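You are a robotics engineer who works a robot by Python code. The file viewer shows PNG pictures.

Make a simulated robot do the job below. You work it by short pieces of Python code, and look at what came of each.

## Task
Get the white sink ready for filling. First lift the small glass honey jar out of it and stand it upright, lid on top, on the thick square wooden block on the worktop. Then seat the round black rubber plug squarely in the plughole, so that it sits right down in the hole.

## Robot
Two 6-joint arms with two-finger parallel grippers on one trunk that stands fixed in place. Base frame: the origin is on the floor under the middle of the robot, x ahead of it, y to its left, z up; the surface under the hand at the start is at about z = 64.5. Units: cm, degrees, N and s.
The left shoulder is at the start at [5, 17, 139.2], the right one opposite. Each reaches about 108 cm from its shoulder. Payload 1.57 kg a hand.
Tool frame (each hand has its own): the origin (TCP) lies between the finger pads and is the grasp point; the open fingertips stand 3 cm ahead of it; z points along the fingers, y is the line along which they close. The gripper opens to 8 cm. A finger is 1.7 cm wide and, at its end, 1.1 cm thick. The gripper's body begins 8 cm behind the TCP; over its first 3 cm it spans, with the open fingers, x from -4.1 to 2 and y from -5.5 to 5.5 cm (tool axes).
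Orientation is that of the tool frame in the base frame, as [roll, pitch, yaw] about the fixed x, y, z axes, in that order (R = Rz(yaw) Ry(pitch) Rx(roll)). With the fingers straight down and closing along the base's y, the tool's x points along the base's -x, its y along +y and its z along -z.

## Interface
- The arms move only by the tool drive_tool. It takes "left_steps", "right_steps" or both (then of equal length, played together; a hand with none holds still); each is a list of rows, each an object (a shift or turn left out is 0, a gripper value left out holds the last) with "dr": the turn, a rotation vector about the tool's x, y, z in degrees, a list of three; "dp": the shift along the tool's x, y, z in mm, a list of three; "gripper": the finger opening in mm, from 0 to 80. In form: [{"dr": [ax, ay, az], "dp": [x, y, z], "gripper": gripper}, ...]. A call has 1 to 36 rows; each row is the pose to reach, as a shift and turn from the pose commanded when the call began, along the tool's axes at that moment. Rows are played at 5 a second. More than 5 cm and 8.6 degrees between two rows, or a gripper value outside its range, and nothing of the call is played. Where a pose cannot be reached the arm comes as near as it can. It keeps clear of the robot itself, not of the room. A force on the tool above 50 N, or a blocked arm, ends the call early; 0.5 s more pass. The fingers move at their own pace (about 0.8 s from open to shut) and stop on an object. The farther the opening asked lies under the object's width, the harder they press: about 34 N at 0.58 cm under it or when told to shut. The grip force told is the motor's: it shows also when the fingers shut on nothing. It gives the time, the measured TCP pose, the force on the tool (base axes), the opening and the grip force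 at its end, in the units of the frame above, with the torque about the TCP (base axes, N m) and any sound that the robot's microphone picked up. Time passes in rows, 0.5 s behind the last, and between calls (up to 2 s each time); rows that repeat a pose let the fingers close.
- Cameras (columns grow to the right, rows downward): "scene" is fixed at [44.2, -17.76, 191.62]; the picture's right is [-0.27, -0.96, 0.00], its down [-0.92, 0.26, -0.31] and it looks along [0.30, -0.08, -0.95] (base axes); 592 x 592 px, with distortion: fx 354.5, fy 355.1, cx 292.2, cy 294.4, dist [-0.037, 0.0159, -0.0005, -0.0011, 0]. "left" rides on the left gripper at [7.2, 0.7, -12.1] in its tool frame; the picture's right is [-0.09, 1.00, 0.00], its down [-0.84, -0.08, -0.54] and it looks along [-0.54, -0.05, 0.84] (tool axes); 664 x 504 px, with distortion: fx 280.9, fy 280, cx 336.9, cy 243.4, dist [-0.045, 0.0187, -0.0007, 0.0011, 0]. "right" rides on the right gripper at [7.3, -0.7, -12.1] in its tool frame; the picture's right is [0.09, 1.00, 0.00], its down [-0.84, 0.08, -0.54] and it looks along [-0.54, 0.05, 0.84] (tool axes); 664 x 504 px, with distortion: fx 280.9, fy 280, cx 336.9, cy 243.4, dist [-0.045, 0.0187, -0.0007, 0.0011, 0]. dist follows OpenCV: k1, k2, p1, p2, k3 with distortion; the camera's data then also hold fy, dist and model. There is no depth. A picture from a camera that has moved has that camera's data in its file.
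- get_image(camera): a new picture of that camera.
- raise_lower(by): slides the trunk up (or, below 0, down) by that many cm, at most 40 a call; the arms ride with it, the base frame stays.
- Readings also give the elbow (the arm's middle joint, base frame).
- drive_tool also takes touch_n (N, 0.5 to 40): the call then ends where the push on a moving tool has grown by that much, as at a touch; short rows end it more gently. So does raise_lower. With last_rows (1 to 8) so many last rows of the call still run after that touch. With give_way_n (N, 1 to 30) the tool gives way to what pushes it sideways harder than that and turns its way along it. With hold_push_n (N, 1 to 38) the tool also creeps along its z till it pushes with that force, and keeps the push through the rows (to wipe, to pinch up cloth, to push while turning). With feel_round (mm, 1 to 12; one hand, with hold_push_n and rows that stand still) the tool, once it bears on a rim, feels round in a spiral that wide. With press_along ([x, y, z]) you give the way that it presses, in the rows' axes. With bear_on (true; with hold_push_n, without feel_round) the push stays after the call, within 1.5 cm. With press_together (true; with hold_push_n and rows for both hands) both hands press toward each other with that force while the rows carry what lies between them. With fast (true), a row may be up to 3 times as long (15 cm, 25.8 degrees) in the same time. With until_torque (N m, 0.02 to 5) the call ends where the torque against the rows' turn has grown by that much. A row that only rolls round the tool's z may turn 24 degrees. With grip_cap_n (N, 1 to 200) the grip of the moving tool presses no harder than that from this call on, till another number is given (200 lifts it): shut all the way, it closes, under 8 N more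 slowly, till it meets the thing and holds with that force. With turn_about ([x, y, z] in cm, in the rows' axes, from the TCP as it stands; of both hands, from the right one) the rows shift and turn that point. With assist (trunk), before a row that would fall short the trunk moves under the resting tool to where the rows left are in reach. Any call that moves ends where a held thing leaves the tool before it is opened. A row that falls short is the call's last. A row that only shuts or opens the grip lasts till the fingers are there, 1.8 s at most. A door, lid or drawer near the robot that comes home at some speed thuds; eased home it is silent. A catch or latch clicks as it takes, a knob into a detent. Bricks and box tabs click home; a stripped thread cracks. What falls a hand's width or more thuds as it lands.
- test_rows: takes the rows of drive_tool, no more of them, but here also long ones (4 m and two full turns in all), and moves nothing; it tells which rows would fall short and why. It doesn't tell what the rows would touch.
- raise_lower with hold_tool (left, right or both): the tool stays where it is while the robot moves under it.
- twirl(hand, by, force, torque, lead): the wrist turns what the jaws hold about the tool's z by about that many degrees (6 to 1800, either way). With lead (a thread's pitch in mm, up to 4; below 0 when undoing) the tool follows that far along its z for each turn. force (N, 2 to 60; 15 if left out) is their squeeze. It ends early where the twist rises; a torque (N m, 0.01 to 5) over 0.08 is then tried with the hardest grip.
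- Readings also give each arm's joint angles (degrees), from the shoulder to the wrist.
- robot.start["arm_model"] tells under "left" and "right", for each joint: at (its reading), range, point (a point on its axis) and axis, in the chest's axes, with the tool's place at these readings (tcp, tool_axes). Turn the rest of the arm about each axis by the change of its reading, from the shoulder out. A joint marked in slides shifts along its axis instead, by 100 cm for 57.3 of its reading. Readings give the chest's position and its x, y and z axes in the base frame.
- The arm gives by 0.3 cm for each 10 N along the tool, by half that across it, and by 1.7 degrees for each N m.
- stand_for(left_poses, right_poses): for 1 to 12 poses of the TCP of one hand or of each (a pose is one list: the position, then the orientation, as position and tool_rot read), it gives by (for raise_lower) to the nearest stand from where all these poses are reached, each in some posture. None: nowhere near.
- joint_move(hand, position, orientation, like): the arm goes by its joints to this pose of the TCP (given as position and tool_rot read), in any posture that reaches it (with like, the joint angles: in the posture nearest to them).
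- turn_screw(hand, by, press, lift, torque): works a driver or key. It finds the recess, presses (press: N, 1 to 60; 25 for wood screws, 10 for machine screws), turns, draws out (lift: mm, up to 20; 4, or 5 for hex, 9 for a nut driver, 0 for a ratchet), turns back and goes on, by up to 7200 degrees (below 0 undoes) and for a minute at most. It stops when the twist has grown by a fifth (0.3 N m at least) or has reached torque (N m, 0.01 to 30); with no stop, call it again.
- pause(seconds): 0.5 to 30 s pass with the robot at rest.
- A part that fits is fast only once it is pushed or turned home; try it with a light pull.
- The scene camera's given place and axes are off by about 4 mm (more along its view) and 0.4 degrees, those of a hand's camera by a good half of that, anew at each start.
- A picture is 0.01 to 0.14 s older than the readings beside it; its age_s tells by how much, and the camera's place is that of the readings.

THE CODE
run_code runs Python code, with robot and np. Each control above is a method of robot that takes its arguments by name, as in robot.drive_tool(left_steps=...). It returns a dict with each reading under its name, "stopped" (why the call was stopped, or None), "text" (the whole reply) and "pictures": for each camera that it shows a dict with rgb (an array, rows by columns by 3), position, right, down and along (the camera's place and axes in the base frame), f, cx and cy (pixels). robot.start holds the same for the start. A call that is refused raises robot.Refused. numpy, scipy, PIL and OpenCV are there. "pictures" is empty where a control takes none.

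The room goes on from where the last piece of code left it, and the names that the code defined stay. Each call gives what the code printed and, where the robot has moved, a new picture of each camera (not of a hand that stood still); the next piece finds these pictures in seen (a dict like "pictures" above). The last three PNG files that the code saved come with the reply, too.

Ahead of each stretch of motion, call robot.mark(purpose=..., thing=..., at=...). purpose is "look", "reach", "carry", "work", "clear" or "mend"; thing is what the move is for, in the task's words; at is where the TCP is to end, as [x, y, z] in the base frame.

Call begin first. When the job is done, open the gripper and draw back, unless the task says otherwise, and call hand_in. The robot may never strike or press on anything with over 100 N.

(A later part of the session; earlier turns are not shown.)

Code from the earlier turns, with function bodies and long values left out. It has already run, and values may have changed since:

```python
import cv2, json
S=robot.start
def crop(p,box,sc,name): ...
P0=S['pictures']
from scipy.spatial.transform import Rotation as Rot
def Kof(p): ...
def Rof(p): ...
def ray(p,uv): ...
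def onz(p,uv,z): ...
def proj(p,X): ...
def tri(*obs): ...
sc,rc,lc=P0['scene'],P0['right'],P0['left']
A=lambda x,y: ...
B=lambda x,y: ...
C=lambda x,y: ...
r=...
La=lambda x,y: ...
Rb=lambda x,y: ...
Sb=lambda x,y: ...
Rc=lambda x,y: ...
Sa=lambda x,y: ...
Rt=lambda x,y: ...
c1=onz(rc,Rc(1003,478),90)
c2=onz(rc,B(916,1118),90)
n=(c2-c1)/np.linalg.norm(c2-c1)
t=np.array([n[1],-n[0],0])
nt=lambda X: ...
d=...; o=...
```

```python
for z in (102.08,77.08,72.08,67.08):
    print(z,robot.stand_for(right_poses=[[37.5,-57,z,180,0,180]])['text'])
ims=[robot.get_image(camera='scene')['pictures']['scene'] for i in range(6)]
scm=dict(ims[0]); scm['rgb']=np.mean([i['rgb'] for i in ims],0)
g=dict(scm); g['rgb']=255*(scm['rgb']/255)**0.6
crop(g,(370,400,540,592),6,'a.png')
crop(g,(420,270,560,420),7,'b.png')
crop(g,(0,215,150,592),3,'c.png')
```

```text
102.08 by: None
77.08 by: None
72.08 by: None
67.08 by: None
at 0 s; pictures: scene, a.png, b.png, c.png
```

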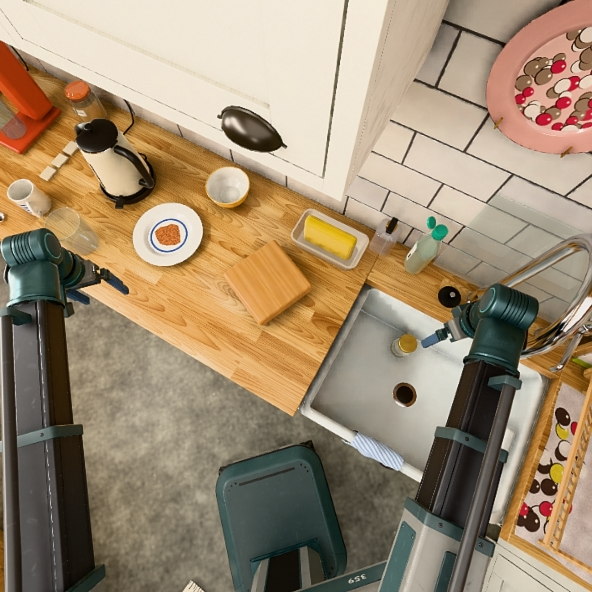

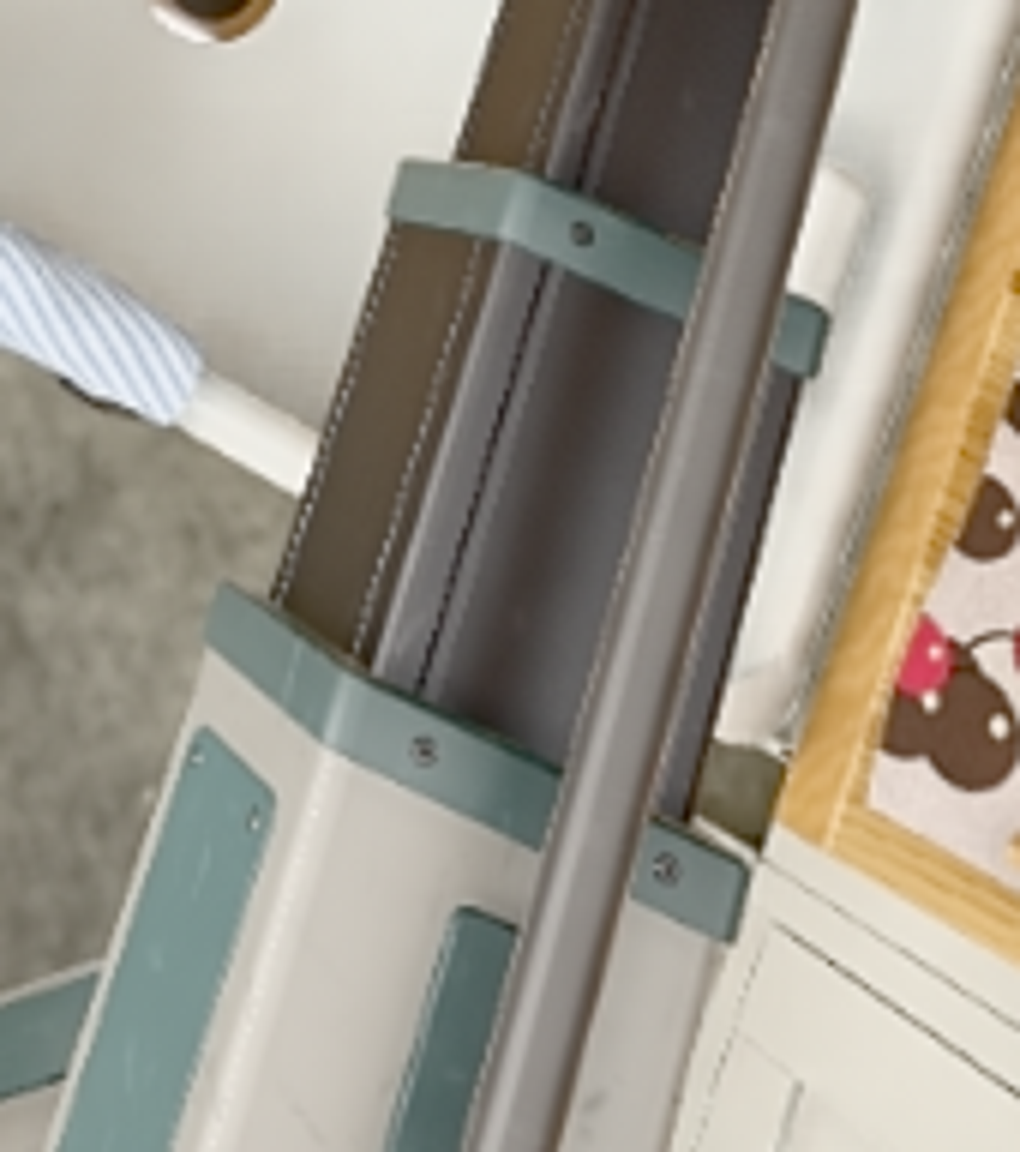

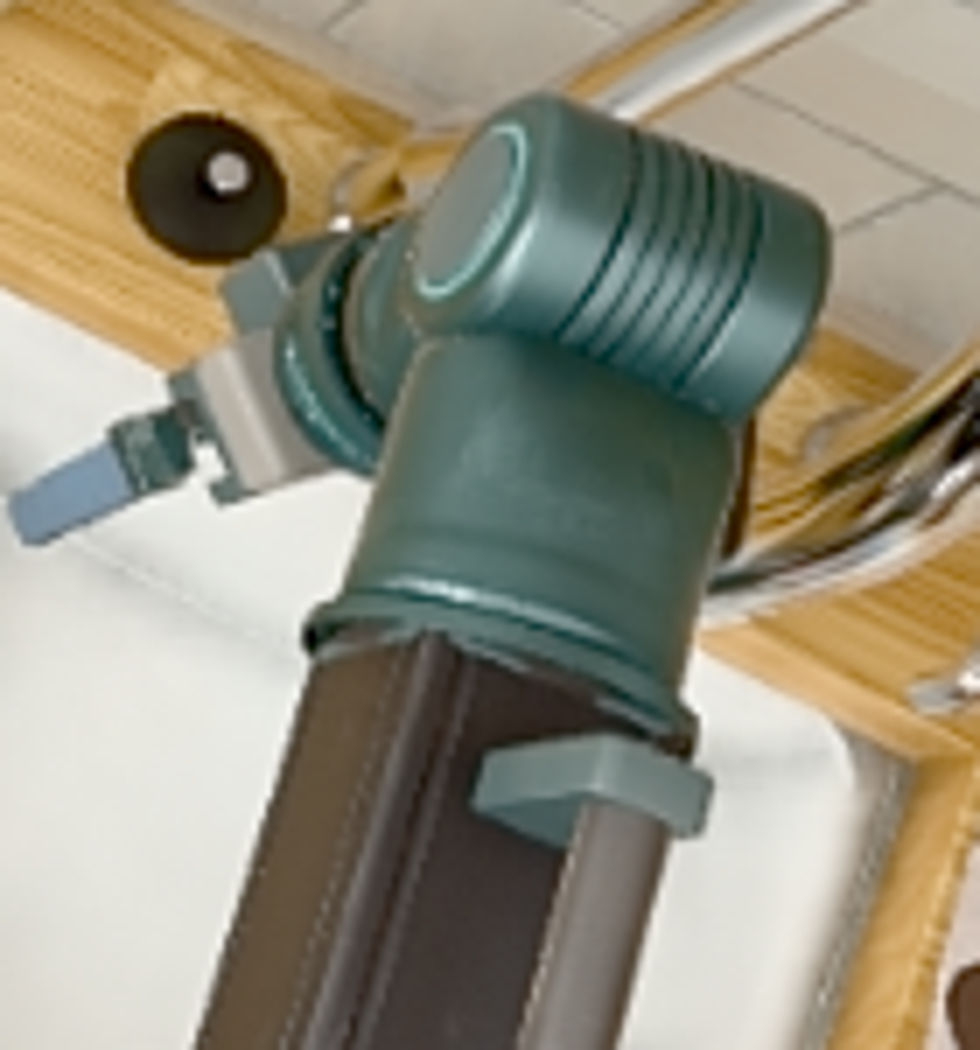

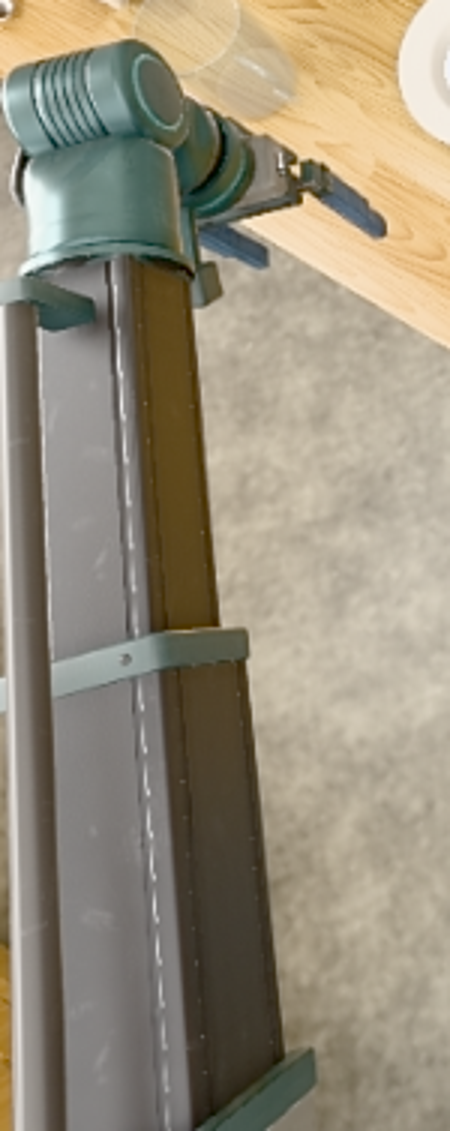

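```python
sh=np.array([5.08,-17.10,139.3]); el=np.array(S['right_elbow']); u=(el-sh);u/=np.linalg.norm(u); v=np.array([u[1],-u[0],0]); w=np.cross(v,u)
F=np.array([u,v,w])
Aa=lambda x,y:(370+x/6-.5,400+y/6-.5)
Bb=lambda x,y:(420+x/7-.5,270+y/7-.5)
def sq(uv,sv,sw):
    o,d=ray(sc,uv);o=F@(o-sh);d=F@d
    s=-(o[1]*sv-o[2]*sw)/(d[1]*sv-d[2]*sw); return o+s*d
def rect(bl,tl,tr):
    # solve half width a, half height b
    rows=[];rhs=[]
    for uv,sv,sw in ((bl,-1,-1),(tl,-1,1),(tr,1,1)):
        o,d=ray(sc,uv);o=F@(o-sh);d=F@d;k=d[1]/d[2]
        rows.append([sv,-k*sw,1]);rhs.append(o[1]-k*o[2])
    return np.linalg.solve(rows,rhs)
for name,pts in (('outer collar',((222,578),(350,672),(755,872))),('outer tube',((203,650),(322,745),(722,945))),('mid',((272,598),(385,680),(692,815))),('mid collar',((405,157),(520,172),(830,312))),('inner',((455,155),(562,175),(790,290)))):
    p=[Aa(*q) for q in pts]
    print(name,sq(p[0],-1,-1),sq(p[1],-1,1),sq(p[2],1,1),rect(*p))
def rad(uv):
    o,d=ray(sc,uv);o=F@(o-sh);d=F@d; s=-(o[1:]@d[1:])/(d[1:]@d[1:]);X=o+s*d;return X,np.linalg.norm(X[1:])
print(rad(Bb(303,630)),rad(Bb(698,730)),rad(Bb(360,540)),rad(Bb(708,590)))
print(F@(onz(sc,Bb(470,212),139.2)-sh))
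print(robot.stand_for(right_poses=[list(S['right_position'])+list(S['right_tool_rot'])]))
print(robot.stand_for(right_poses=[[49.13,-54.34,72.08,180,0,180]]))
print(robot.test_rows(right_steps=[{'dp':[116,-27,490]}])['text'])
print(robot.test_rows(right_steps=[{'dp':[116,-27,400]}])['text'])
```

```text
outer collar [26.14 -4.68 -4.68] [26.3  -5.34  5.34] [26.12  3.82  3.82] [ 4.23  4.17 -0.63]
outer tube [24.5 -4.6 -4.6] [24.89 -5.51  5.51] [24.62  3.64  3.64] [ 4.17  3.91 -0.68]
mid [26.29 -3.77 -3.77] [26.36 -4.15  4.15] [26.49  2.91  2.91] [ 3.22  3.5  -0.65]
mid collar [37.05 -3.89 -3.89] [36.71 -4.75  4.75] [36.96  3.03  3.03] [ 3.51  3.26 -0.61]
inner [37.51 -3.07 -3.07] [37.24 -3.25  3.25] [37.12  2.43  2.43] [ 2.64  2.94 -0.48]
(array([47.51, -4.04, -1.55]), np.float64(4.331303408130728)) (array([47.91,  2.82,  1.53]), np.float64(3.2034411050154294)) (array([49.88, -3.5 , -1.39]), np.float64(3.769124868566737)) (array([50.91,  2.45,  1.3 ]), np.float64(2.773096522918973))
[57.54 -3.8   0.02]
{'stopped': None, 'text': 'by: None', 'by': None, 'pictures': {}}
{'stopped': None, 'text': 'by: None', 'by': None, 'pictures': {}}
right hand would fall short: row 1 (row 1: the arm can't take that pose from this posture; short by 50.3 cm and 0.0 degrees; no clear posture reaches the last pose from here; with assist the robot looks for a place from which the rows are in reach)
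right hand would fall short: row 1 (row 1: the arm can't take that pose from this posture; short by 41.6 cm and 0.0 degrees; the last pose is in reach with the trunk moved by -40.0 cm; with assist the robot looks for a place from which the rows are in reach)
at 0 s; pictures: scene
```

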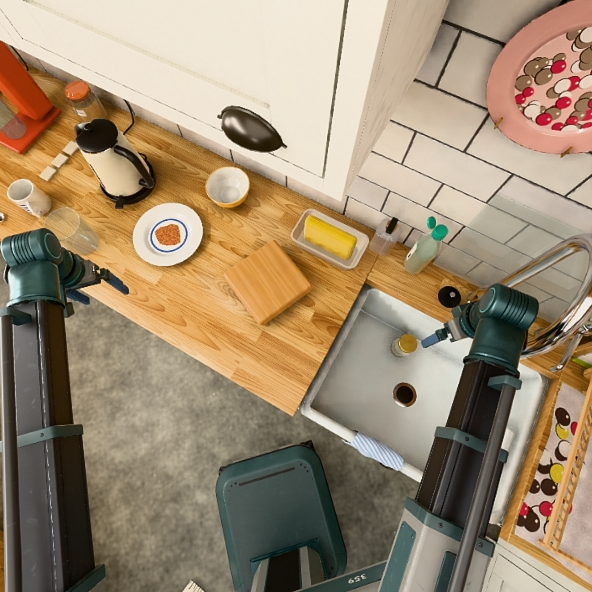

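```python
from scipy.optimize import least_squares
from scipy.ndimage import map_coordinates, gaussian_filter
def avg(cam,k=5):
    ims=[robot.get_image(camera=cam)['pictures'][cam] for i in range(k)]
    p=dict(ims[-1]); p['rgb']=np.mean([i['rgb'] for i in ims],0); return p
def circ(c,r,m=72):
    a=np.linspace(0,2*np.pi,m,endpoint=False); return np.array(c)+r*np.c_[np.cos(a),np.sin(a),0*a]
def edge_pts(p,c,r,feat,dr=0.8,m=72,sign=-1,angs=None):
    f=gaussian_filter(feat(np.asarray(p['rgb'],float)),0.5); out=[]
    rs=np.linspace(r-dr,r+dr,81)
    for a in (np.linspace(0,2*np.pi,m,endpoint=False) if angs is None else np.radians(angs)):
        uv=proj(p,np.array(c)+rs[:,None]*np.array([np.cos(a),np.sin(a),0]))
        s=map_coordinates(f,[uv[:,1],uv[:,0]],order=3,mode='nearest'); g=np.gradient(s)
        g=np.abs(g) if sign==0 else sign*g
        out.append(uv[np.argmax(g)])
    return np.array(out)
def fitc(p,uvs,z):
    X=np.array([onz(p,q,z) for q in uvs])[:,:2]
    f=lambda q:np.linalg.norm(X-q[:2],axis=1)-q[2]
    r=least_squares(f,[*X.mean(0),3],loss='cauchy',f_scale=0.05); return r.x,np.median(np.abs(f(r.x)))
yel=lambda I:I[...,0]-I[...,2]
lum=lambda I:I.mean(2)
rcm=avg('right')
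lid0=edge_pts(rcm,[53.58,-61.14,72],3.3,yel); print(fitc(rcm,lid0,72))
lids=edge_pts(scm,onz(scm,A(447,571),72),3.2,yel); print(fitc(scm,lids,72))
hole0=edge_pts(rcm,[37.01,-57.18,64.5],2.87,lum,dr=0.6,sign=1); print(fitc(rcm,hole0,64.5))
holes=edge_pts(scm,[38.24,-56.52,64.5],2.87,lum,dr=0.6,sign=1); print(fitc(scm,holes,64.5))
for z in (86,85,84): print('back rim',nt(onz(rc,B(886,1015),z)),nt(onz(sc,A(325,380),z)))
g=dict(rcm); g['rgb']=255*(rcm['rgb']/255)**0.6
crop(g,(170,165,260,245),10,'a.png')
crop(scm,(380,320,430,370),16,'b.png')
g=dict(scm); g['rgb']=255*(scm['rgb']/255)**0.5
crop(g,(425,272,475,322),16,'c.png')
```

```text
(array([ 53.67, -61.14,   3.3 ]), np.float64(0.02770540095747931))
(array([ 54.08, -61.42,   3.17]), np.float64(0.03430377147904595))
(array([ 37.21, -57.25,   2.91]), np.float64(0.009809560415907415))
(array([ 38.18, -56.56,   2.97]), np.float64(0.024851434990883492))
back rim [ 87.18 -14.11  86.  ] [ 87.84 -14.31  86.  ]
back rim [ 87.61 -14.66  85.  ] [ 88.26 -14.27  85.  ]
back rim [ 88.04 -15.2   84.  ] [ 88.67 -14.23  84.  ]
at 0 s; pictures: a.png, b.png, c.png
```

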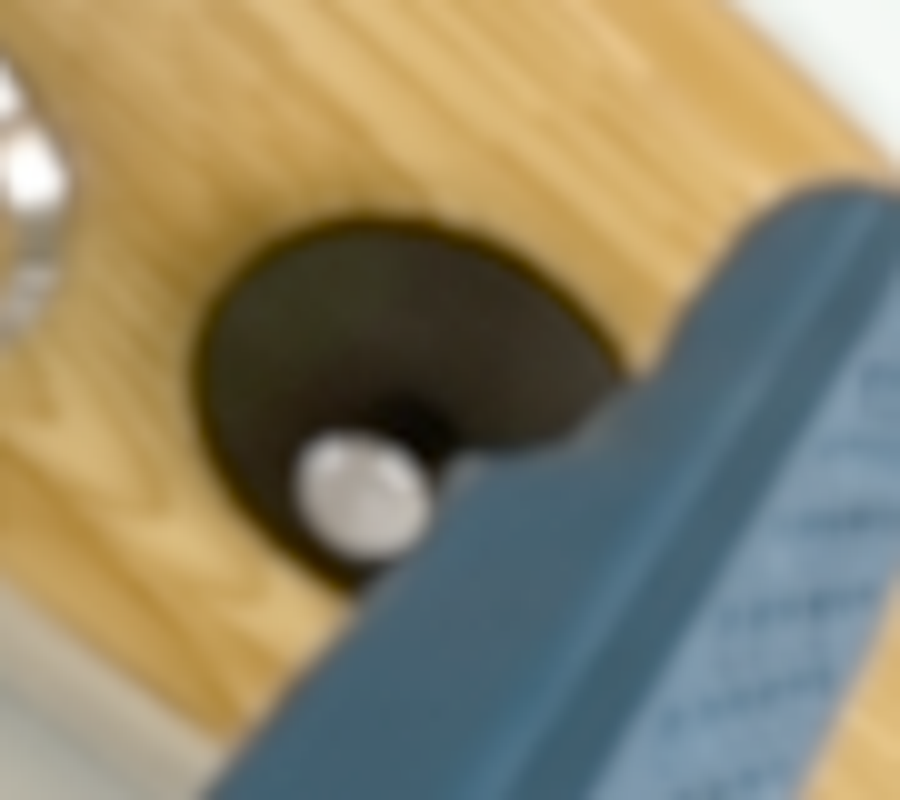

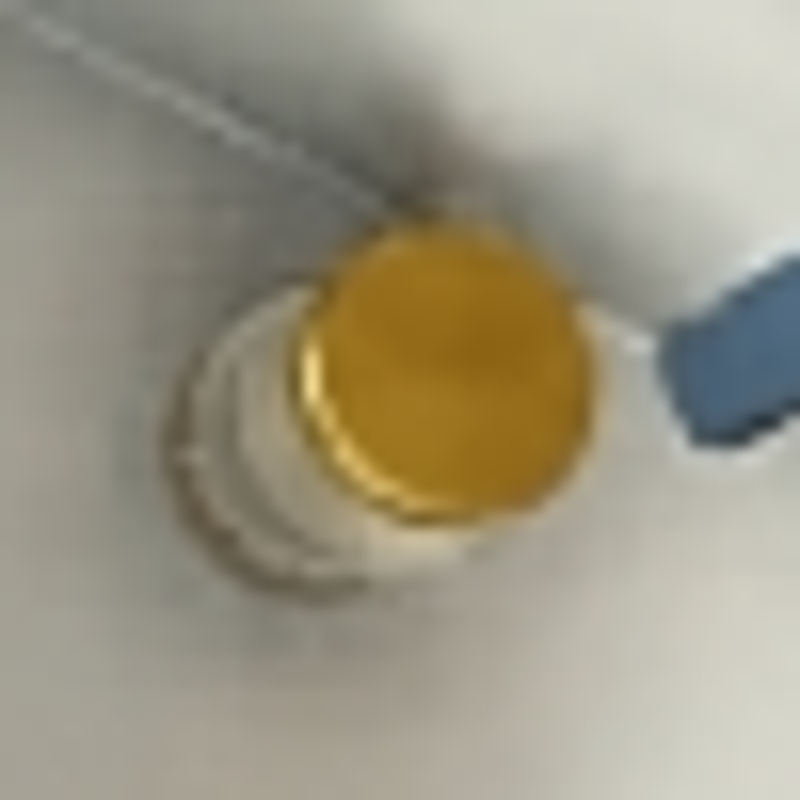

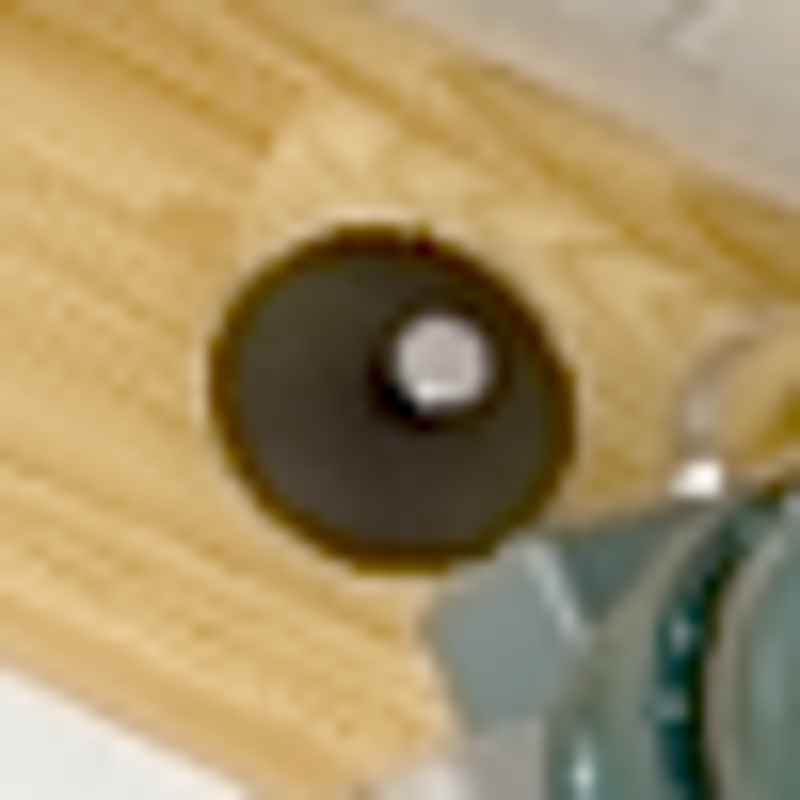

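```python
last=S
def show(r):
    global last
    last=r; print(r['text']); return r
def Rm(e): return Rot.from_euler('xyz',e,degrees=True)
def pose(h): return np.array(last[h+'_position'],float),Rm(last[h+'_tool_rot'])
def ease(N): 
    s=np.arange(1,N+1)/N; return s*s*(3-2*s)
def rows(h,xy,N,yaw=None,grip=None,via=None):
    p,R=pose(h); d=np.array([xy[0]-p[0],xy[1]-p[1],0.])
    rv=np.zeros(3) if yaw is None else (R.inv()*Rm([180,0,yaw])).as_rotvec(degrees=True)
    out=[]
    for s in ease(N):
        q=s*d if via is None else 2*s*(1-s)*np.array([via[0]-p[0],via[1]-p[1],0.])+s*s*d
        row={'dp':(R.inv().apply(q)*10).tolist(),'dr':(rv*s).tolist()}
        if grip is not None: row['gripper']=grip
        out.append(row)
    return out
rr=rows('right',[53.3,-60.9],10,yaw=135); ll=rows('left',[54,17],10)
tr=robot.test_rows(right_steps=rr,left_steps=ll); print(tr['text'])
if 'short' not in tr['text']:
    robot.mark(purpose='reach',thing='small glass honey jar',at=[53.3,-60.9,72])
    show(robot.drive_tool(right_steps=rr,left_steps=ll))
    r1=avg('right')
    if not last['stopped']:
        show(robot.raise_lower(by=-24))
        r2=avg('right')
```

```text
every row is in reach
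time_s: 3.1
left_position: [53.8, 17.03, 117.12]
left_tool_rot: [179.9, -0.1, -179.9]
left_wrist_force: [0.2, 0.4, -0.4]
left_ft_torque: [0.02, 0.0, 0.01]
left_opening: 8.01
left_finger_force: 0.0
left_joint angles: [0.0, 0.0, 2.5, 2.5, -0.1, -90.0, 0.0]
left_elbow: [43.68, 16.96, 138.79]
right_position: [53.19, -61.0, 117.09]
right_tool_rot: [-179.8, 0.2, 135.1]
right_wrist_force: [-0.7, -0.5, 0.9]
right_ft_torque: [0.04, -0.01, 0.01]
right_opening: 7.99
right_finger_force: 0.1
right_joint angles: [42.3, 0.0, 7.2, 7.2, -0.1, -89.8, 2.6]
right_elbow: [45.81, -54.01, 139.29]
left joints allow a turn about the tool's z of: [170.0, -170.0]
right joints allow a turn about the tool's z of: [170.0, -170.0]
trunk travel left (down, up): [-89.7, 7.3]
chest position: [0.21, -0.19, 139.25]
chest axes: [[1.0, 0.0, -0.0011], [0.0, 1.0, 0.0007], [0.0011, -0.0007, 1.0]]
time_s: 6.2
left_position: [53.81, 16.94, 93.11]
left_tool_rot: [179.9, -0.1, -179.9]
left_wrist_force: [0.4, -0.2, 0.2]
left_ft_torque: [-0.01, -0.02, 0.01]
left_opening: 8.01
left_finger_force: 0.1
left_joint angles: [0.0, 0.0, 2.5, 2.5, -0.1, -90.0, 0.0]
left_elbow: [43.79, 16.85, 115.26]
right_position: [53.2, -60.97, 92.89]
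right_tool_rot: [-179.8, 0.2, 135.1]
right_wrist_force: [-0.4, -0.5, -1.0]
right_ft_torque: [-0.01, -0.02, 0.01]
right_opening: 7.99
right_finger_force: 0.0
right_joint angles: [42.3, 0.0, 7.2, 7.2, -0.1, -89.8, 2.6]
right_elbow: [45.89, -54.06, 115.13]
trunk travel left (down, up): [-65.7, 31.3]
chest position: [-0.02, -0.08, 115.15]
chest axes: [[1.0, 0.0, -0.0011], [0.0, 1.0, 0.0007], [0.0011, -0.0007, 1.0]]
at 6 s; pictures: scene, right, left
```

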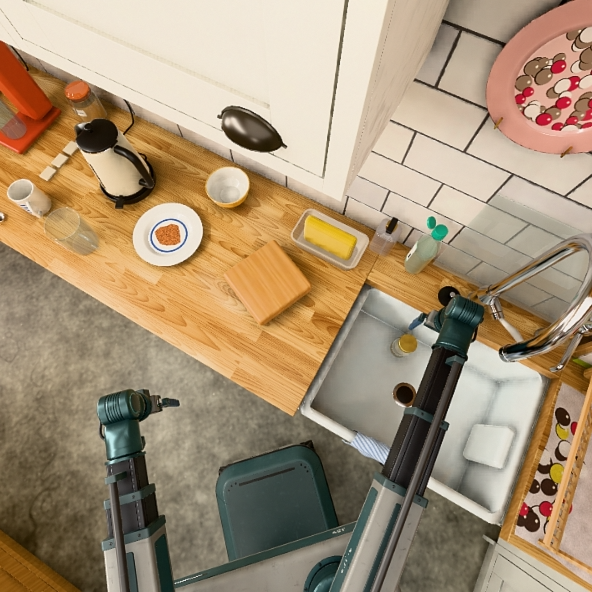

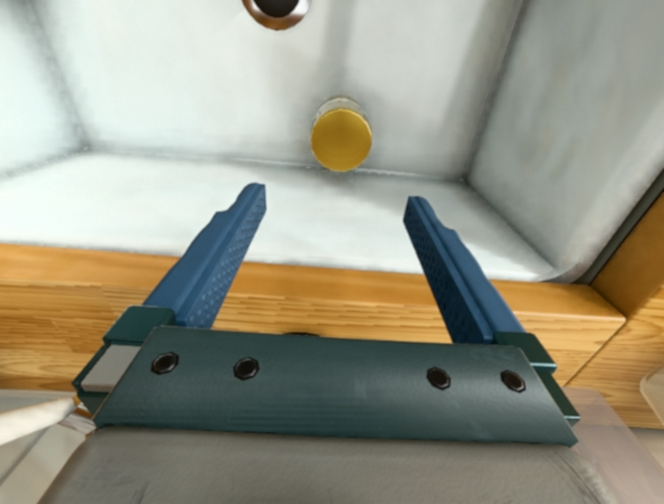

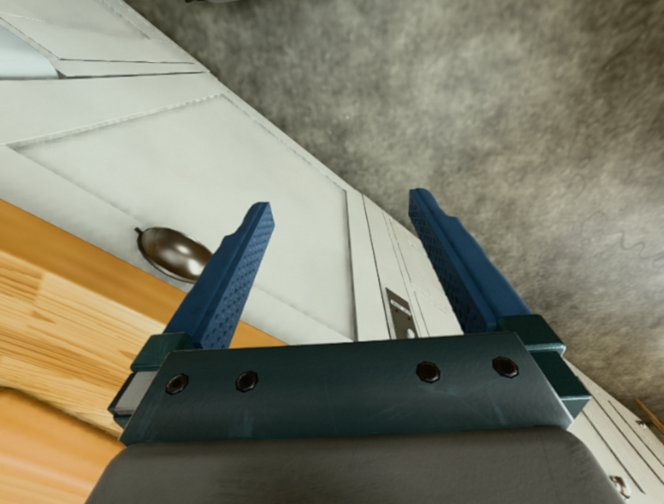

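```python
lid1=edge_pts(r1,[53.3,-60.9,74],3.15,yel); lid2=edge_pts(r2,onz(r2,(341.5,140),74),3.15,yel)
for z in (72,73,74,75,76):
    print(z,fitc(rcm,lid0,z),fitc(r1,lid1,z),fitc(r2,lid2,z),fitc(scm,lids,z)[0])
hole1=edge_pts(r1,[37.2,-57.25,64.5],2.9,lum,dr=0.6,sign=1)
for z in (63,64,64.5,65,66): print(z,fitc(rcm,hole0,z),fitc(r1,hole1,z))
print('back floor',nt(onz(r2,(400,172),65)),nt(onz(r2,(280,163),65)),'wt lower',nt(onz(r2,(340,267),86)),'wt upper',nt(onz(r2,(340,295),90)))
crop(r1,(0,0,664,504),1.5,'a.png')
crop(r2,(290,80,390,190),8,'b.png')
s2=avg('scene')
crop(s2,(400,220,592,420),5,'c.png')
```

```text
72 (array([ 53.67, -61.14,   3.3 ]), np.float64(0.02770540095747931)) (array([ 53.34, -60.51,   3.27]), np.float64(0.014746741010452924)) (array([ 53.59, -60.83,   3.48]), np.float64(0.01631634932718118)) [ 54.08 -61.42   3.17]
73 (array([ 53.47, -61.03,   3.24]), np.float64(0.027300724029753587)) (array([ 53.24, -60.44,   3.21]), np.float64(0.014483216247966668)) (array([ 53.42, -60.7 ,   3.37]), np.float64(0.01583563240326935)) [ 54.   -61.06   3.15]
74 (array([ 53.26, -60.93,   3.18]), np.float64(0.026895148881948883)) (array([ 53.14, -60.37,   3.15]), np.float64(0.014226808990944084)) (array([ 53.24, -60.56,   3.27]), np.float64(0.015354080843678286)) [ 53.91 -60.69   3.12]
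75 (array([ 53.05, -60.82,   3.12]), np.float64(0.02648839488370114)) (array([ 53.04, -60.29,   3.1 ]), np.float64(0.013988647747519733)) (array([ 53.06, -60.42,   3.16]), np.float64(0.014871721771627877)) [ 53.83 -60.33   3.1 ]
76 (array([ 52.84, -60.72,   3.07]), np.float64(0.026080211107161855)) (array([ 52.94, -60.22,   3.04]), np.float64(0.013749863373299753)) (array([ 52.88, -60.29,   3.06]), np.float64(0.014388577202326891)) [ 53.75 -59.96   3.07]
63 (array([ 37.11, -57.3 ,   2.97]), np.float64(0.01004891722532375)) (array([ 37.06, -56.72,   2.97]), np.float64(0.025036962093530013))
64 (array([ 37.18, -57.27,   2.93]), np.float64(0.009889324119704224)) (array([ 37.22, -56.71,   2.93]), np.float64(0.02471299606693722))
64.5 (array([ 37.21, -57.25,   2.91]), np.float64(0.009809560415907415)) (array([ 37.3 , -56.71,   2.91]), np.float64(0.024549068070266022))
65 (array([ 37.25, -57.23,   2.88]), np.float64(0.009729822631055596)) (array([ 37.38, -56.7 ,   2.88]), np.float64(0.02438483095117827))
66 (array([ 37.32, -57.2 ,   2.84]), np.float64(0.009570412710714793)) (array([ 37.53, -56.7 ,   2.84]), np.float64(0.02405335223787297))
back floor [86.03 -4.13 65.  ] [86.31 13.42 65.  ] wt lower [88.26  4.61 86.  ] wt upper [87.78  4.68 90.  ]
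at 6 s; pictures: a.png, b.png, c.png
```

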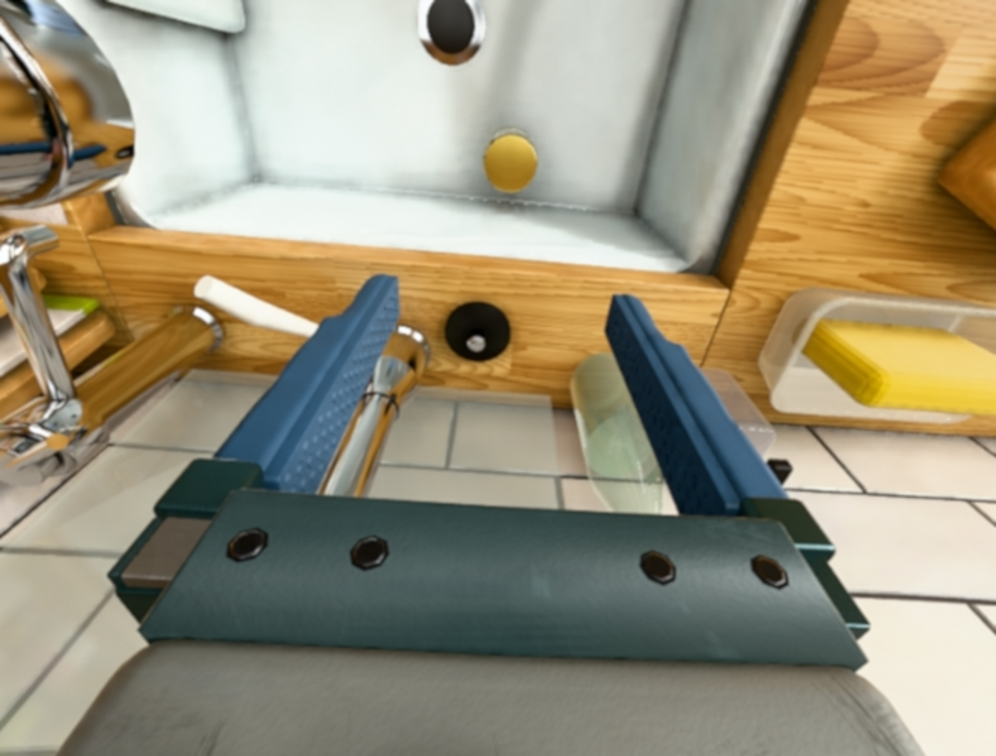

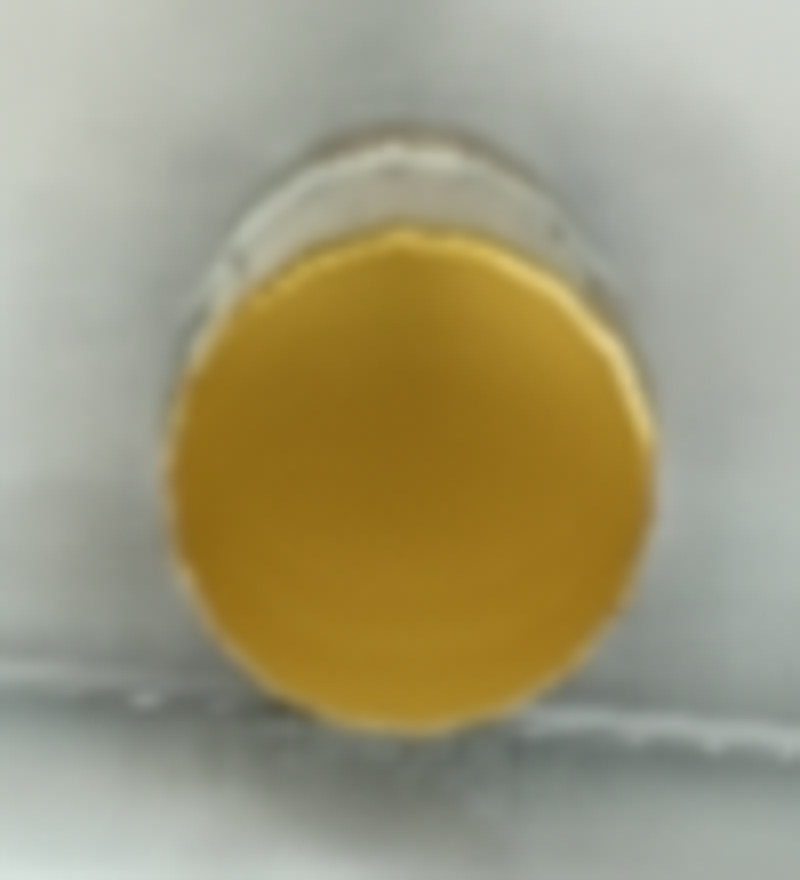

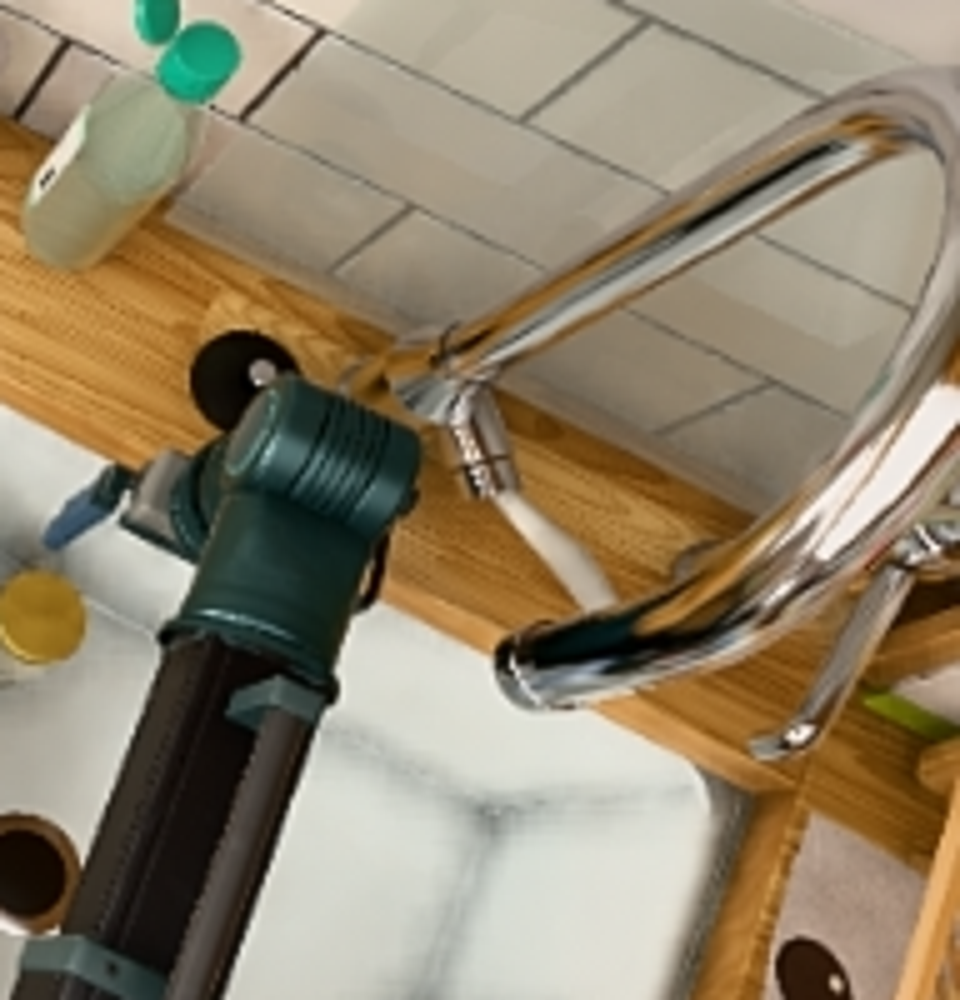

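```python
def totool(p,uv,z,st=None):
    st=st or last
    P=np.array(st['right_position']);R=Rm(st['right_tool_rot'])
    o,d=ray(p,uv);o=R.inv().apply(o-P);d=R.inv().apply(d);return o+d*(z-o[2])/d[2]
st2=last
P,R=pose('right'); print('cam in tool',R.inv().apply(r2['position']-P),np.round(R.inv().apply(Rof(r2)),4).tolist())
crop(r2,(225,170,285,230),12,'a.png');crop(r2,(390,180,450,240),12,'b.png')
print(totool(r2,(265,184),3),totool(r2,(409,196),3))
print('jar base front',nt(onz(r2,(290+410/8-.5,80+125/8-.5),65.3)),nt(onz(r2,(290+410/8-.5,80+140/8-.5),65.3)),nt(np.array([52.88,-60.29,76])))
for q in ((215,250),(610,270),(185,320),(635,340)):
    for z in (65.5,70,73): print(q,z,np.linalg.norm(onz(r2,(290+q[0]/8-.5,80+q[1]/8-.5),z)[:2]-[52.88,-60.29]).round(2),end=' | ')
    print()
```

```text
cam in tool [  7.18  -0.63 -12.38] [[0.0902, 0.9959, 0.0003], [-0.8388, 0.076, -0.5391], [-0.5369, 0.0484, 0.8422]]
[ 1.05 -4.23  3.  ] [1.06 4.18 3.  ]
jar base front [76.72  5.54 65.3 ] [76.93  5.52 65.3 ] [80.02  5.3  76.  ]
(215, 250) 65.5 3.43 | (215, 250) 70 3.46 | (215, 250) 73 3.54 | 
(610, 270) 65.5 3.55 | (610, 270) 70 3.44 | (610, 270) 73 3.46 | 
(185, 320) 65.5 3.65 | (185, 320) 70 3.43 | (185, 320) 73 3.38 | 
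(635, 340) 65.5 3.81 | (635, 340) 70 3.45 | (635, 340) 73 3.32 |
at 6 s; pictures: a.png, b.png
```

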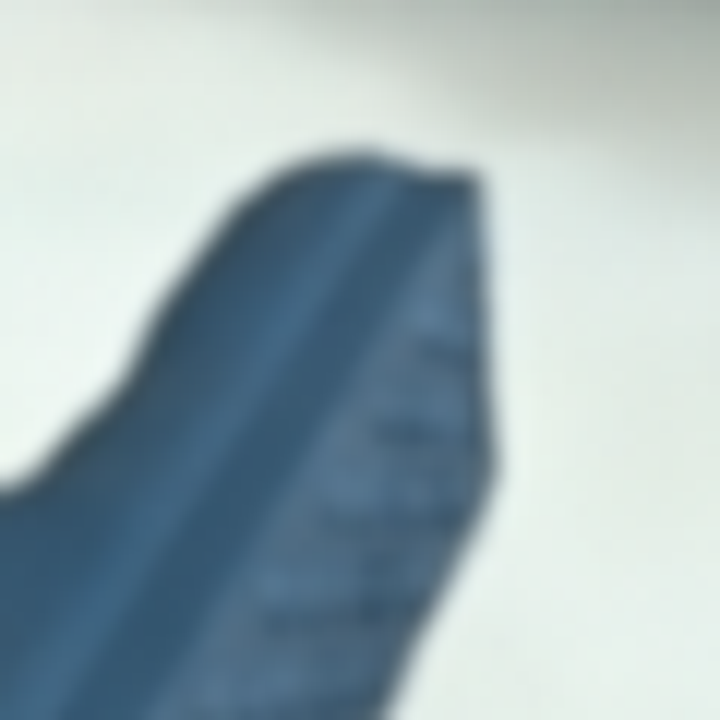

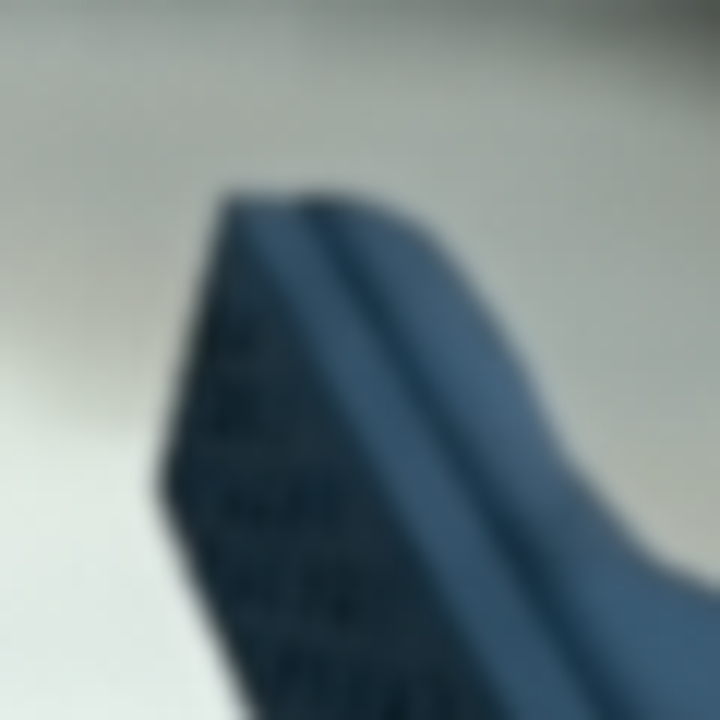

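```python
CAMT=np.array([7.3,-0.7,-12.1])
RCT=np.array([[0.0902,0.9959,0.0003],[-0.8388,0.076,-0.5391],[-0.5369,0.0484,0.8422]])
def tcp_from(p):
    R=Rof(p).T@RCT; return p['position']-R@CAMT, Rot.from_matrix(R).as_euler('xyz',degrees=True)
print(tcp_from(rcm),tcp_from(r1),tcp_from(r2))
robot.mark(purpose='reach',thing='small glass honey jar',at=[52.9,-60.3,72])
show(robot.drive_tool(right_steps=rows('right',[52.88,-60.33],2,yaw=135)))
show(robot.raise_lower(by=-13))
r3=avg('right'); print(tcp_from(r3))
lid3=edge_pts(r3,[52.88,-60.3,76],3.06,yel)
for z in (75,75.5,76,76.5): print(z,fitc(r2,lid2,z),fitc(r3,lid3,z))
```

```text
(array([ 49.13, -54.41, 117.18]), array([-179.98,    0.16, -179.87])) (array([ 53.31, -60.99, 117.21]), array([-179.92,    0.3 ,  135.13])) (array([ 53.34, -61.01,  93.17]), array([-179.8,    0.2,  135.1]))
time_s: 6.8
left_position: [53.81, 16.96, 93.16]
left_tool_rot: [179.9, -0.1, -179.9]
left_wrist_force: [0.3, -0.3, 0.4]
left_ft_torque: [0.02, 0.01, -0.02]
left_opening: 8.01
left_finger_force: 0.1
left_joint angles: [0.0, 0.0, 2.5, 2.5, -0.1, -90.0, 0.0]
left_elbow: [43.79, 16.85, 115.26]
right_position: [53.04, -60.16, 93.17]
right_tool_rot: [179.8, -0.1, 135.1]
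right_wrist_force: [0.1, -1.5, -0.3]
right_ft_torque: [-0.01, 0.01, 0.04]
right_opening: 7.99
right_finger_force: 0.0
right_joint angles: [42.1, 0.0, 7.0, 7.0, 0.3, -90.1, 2.8]
right_elbow: [45.26, -53.4, 115.09]
right joints allow a turn about the tool's z of: [170.0, -170.0]
trunk travel left (down, up): [-65.7, 31.3]
chest position: [-0.02, -0.07, 115.19]
chest axes: [[1.0, 0.0, -0.001], [0.0, 1.0, 0.0006], [0.001, -0.0006, 1.0]]
time_s: 8.8
left_position: [53.83, 16.93, 80.1]
left_tool_rot: [179.9, -0.1, -179.9]
left_wrist_force: [-0.7, -1.0, 0.1]
left_ft_torque: [0.0, -0.05, -0.04]
left_opening: 8.01
left_finger_force: 0.1
left_joint angles: [0.0, 0.0, 2.5, 2.5, -0.1, -90.0, 0.0]
left_elbow: [43.68, 16.86, 102.5]
right_position: [52.88, -60.14, 80.0]
right_tool_rot: [179.8, -0.1, 135.1]
right_wrist_force: [0.7, -0.7, 0.5]
right_ft_torque: [0.01, -0.03, 0.0]
right_opening: 7.99
right_finger_force: 0.1
right_joint angles: [42.1, 0.0, 7.0, 7.0, 0.3, -90.1, 2.8]
right_elbow: [45.32, -53.72, 102.44]
trunk travel left (down, up): [-52.7, 44.3]
chest position: [0.18, -0.07, 102.08]
chest axes: [[1.0, 0.0, -0.001], [0.0, 1.0, 0.0006], [0.001, -0.0006, 1.0]]
(array([ 53.11, -60.22,  80.2 ]), array([179.67,   0.01, 135.18]))
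75 (array([ 53.06, -60.42,   3.16]), np.float64(0.014871721771627877)) (array([ 53.45, -60.56,   3.29]), np.float64(0.02133812016848946))
75.5 (array([ 52.97, -60.35,   3.11]), np.float64(0.014630246351701404)) (array([ 53.27, -60.42,   3.19]), np.float64(0.020938903785243212))
76 (array([ 52.88, -60.29,   3.06]), np.float64(0.014388577202326891)) (array([ 53.1 , -60.27,   3.1 ]), np.float64(0.02060126713894994))
76.5 (array([ 52.79, -60.22,   3.01]), np.float64(0.014146717923125385)) (array([ 52.92, -60.13,   3.  ]), np.float64(0.020323857543320445))
at 9 s; pictures: scene, right, left
```

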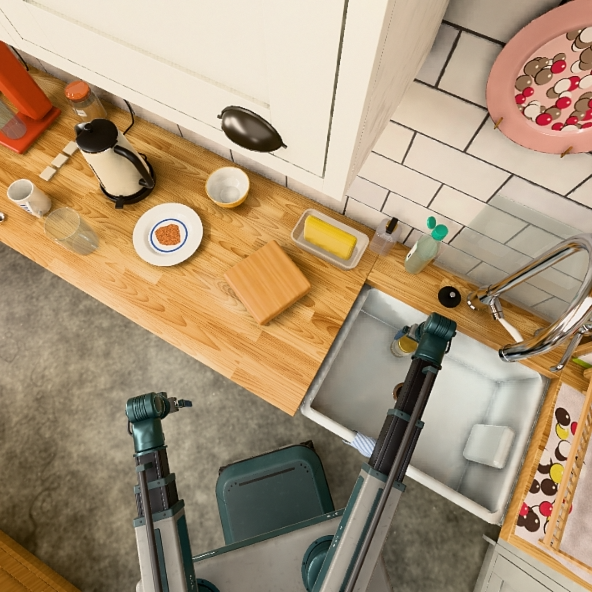

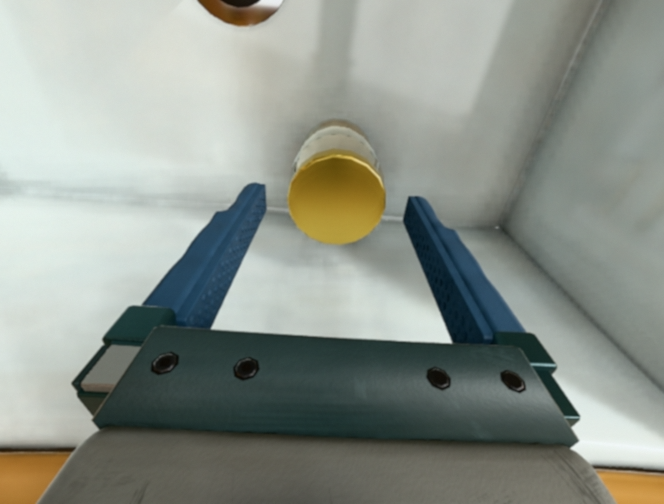

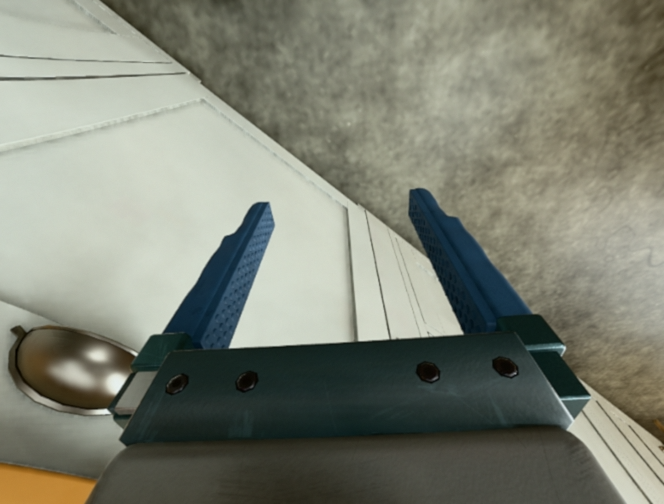

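```python
show(robot.raise_lower(by=-8,touch_n=8))
if not last['stopped']:
    show(robot.drive_tool(right_steps=[{'gripper':0}],grip_cap_n=25))
```

```text
time_s: 14.3
left_position: [53.79, 16.98, 72.19]
left_tool_rot: [179.9, -0.1, -179.9]
left_wrist_force: [0.6, 0.0, -0.7]
left_ft_torque: [-0.02, 0.0, 0.01]
left_opening: 8.01
left_finger_force: 0.0
left_joint angles: [0.0, 0.0, 2.5, 2.5, -0.1, -90.0, 0.0]
left_elbow: [43.87, 17.29, 94.01]
right_position: [52.89, -60.03, 72.13]
right_tool_rot: [179.8, -0.1, 135.1]
right_wrist_force: [0.5, -0.6, -0.3]
right_ft_torque: [-0.01, 0.03, -0.02]
right_opening: 7.99
right_finger_force: 0.2
right_joint angles: [42.2, 0.0, 7.0, 7.0, 0.3, -90.1, 2.8]
right_elbow: [45.36, -53.45, 94.19]
trunk travel left (down, up): [-44.7, 52.3]
chest position: [0.08, -0.14, 94.34]
chest axes: [[1.0, 0.0, -0.001], [0.0, 1.0, 0.0007], [0.001, -0.0007, 1.0]]
time_s: 15.8
left_position: [53.82, 17.0, 72.14]
left_tool_rot: [179.9, 0.0, -179.9]
left_wrist_force: [0.3, -0.4, 0.0]
left_mean force: [-0.02, 0.01, -0.05]
left_ft_torque: [0.01, -0.04, -0.01]
left_opening: 8.01
left_finger_force: 0.1
left_joint angles: [0.0, 0.0, 2.5, 2.5, -0.1, -90.0, 0.1]
left_elbow: [43.58, 17.09, 94.33]
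right_position: [52.87, -60.26, 72.15]
right_tool_rot: [179.9, -0.1, 135.1]
right_wrist_force: [1.6, -1.0, 12.6]
right_mean force: [0.67, -0.04, 2.09]
right_ft_torque: [0.01, 0.24, 0.0]
right_opening: 6.7
right_finger_force: 20.0
right_joint angles: [42.1, 0.0, 7.0, 7.0, 0.2, -90.2, 2.8]
right_elbow: [45.37, -53.45, 94.15]
right joints allow a turn about the tool's z of: [170.0, -170.0]
trunk travel left (down, up): [-44.7, 52.3]
chest position: [0.08, 0.04, 94.22]
chest axes: [[1.0, 0.0001, -0.0006], [-0.0001, 1.0, -0.0001], [0.0006, 0.0001, 1.0]]
at 16 s; pictures: scene, right, left
```

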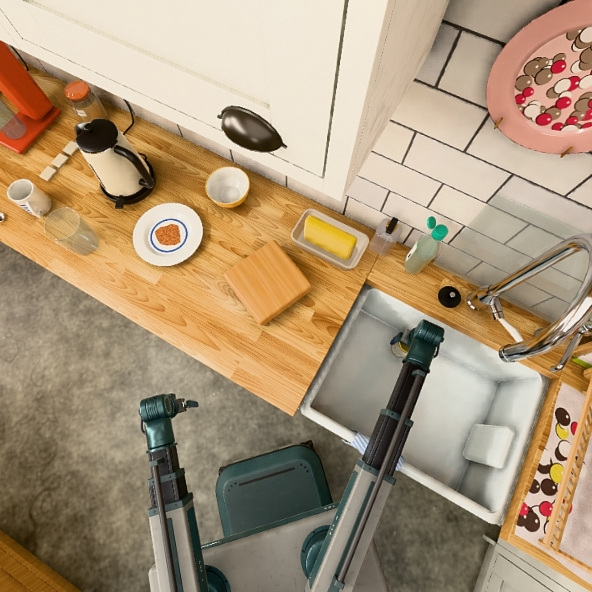

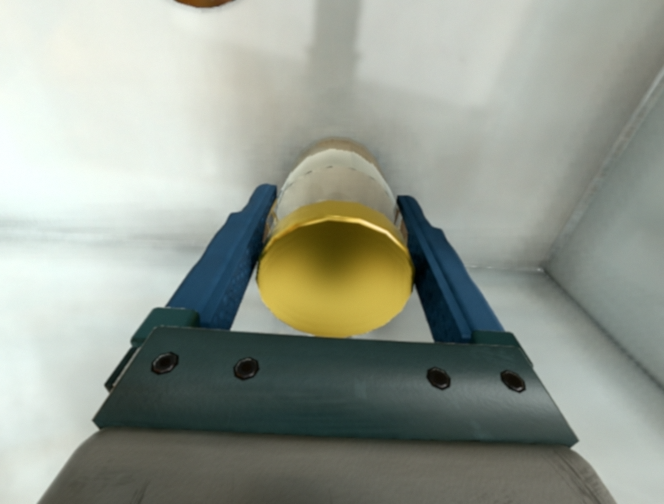

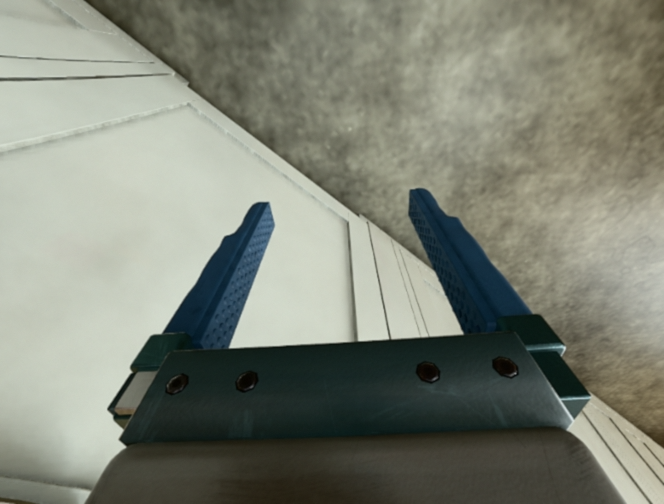

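```python
def onn(p,uv,nn):
    o,d=ray(p,uv); return o+d*(nn-o@n)/(d@n)
print('wall',nt(onz(sc,(200,148),90)),nt(onz(sc,(470,282),90)),nt(onz(r1,(340,262),90)))
X=onn(sc,(432,50),103.5);print('cupboard back',nt(X),'front',nt(onz(sc,(341,200),X[2])),nt(onz(sc,(100,90),X[2])))
print('handle',nt(onn(sc,(250,130),nt(onz(sc,(341,200),X[2]))[0]-1)))
cs=np.array([onz(sc,C(*q),95.4) for q in ((350,712),(175,470),(418,300),(603,530))]);print(cs,cs.mean(0))
print('green bottle',nt(onz(sc,A(475,295),90)),'top',nt(onn(sc,A(560,180),99)))
print('tray',nt(onz(sc,C(790,445),95)),nt(onz(sc,C(508,285),95)))
crop(sc,(300,0,500,240),4,'a.png')
```

```text
wall [103.68 -89.21  90.  ] [102.75  11.06  90.  ] [102.58   3.05  90.  ]
cupboard back [103.5  -25.81 149.65] front [ 70.74 -26.1  149.65] [ 70.19 -67.73 149.65]
handle [ 69.74 -39.13 156.55]
[[ 68.9  -15.24  95.4 ]
 [ 85.65  -8.93  95.4 ]
 [ 92.39 -25.33  95.4 ]
 [ 75.37 -31.86  95.4 ]] [ 80.58 -20.34  95.4 ]
green bottle [99.98 -6.18 90.  ] top [ 99.    -7.04 112.24]
tray [ 86.01 -23.68  95.  ] [ 86.98 -43.23  95.  ]
at 16 s; pictures: a.png
```

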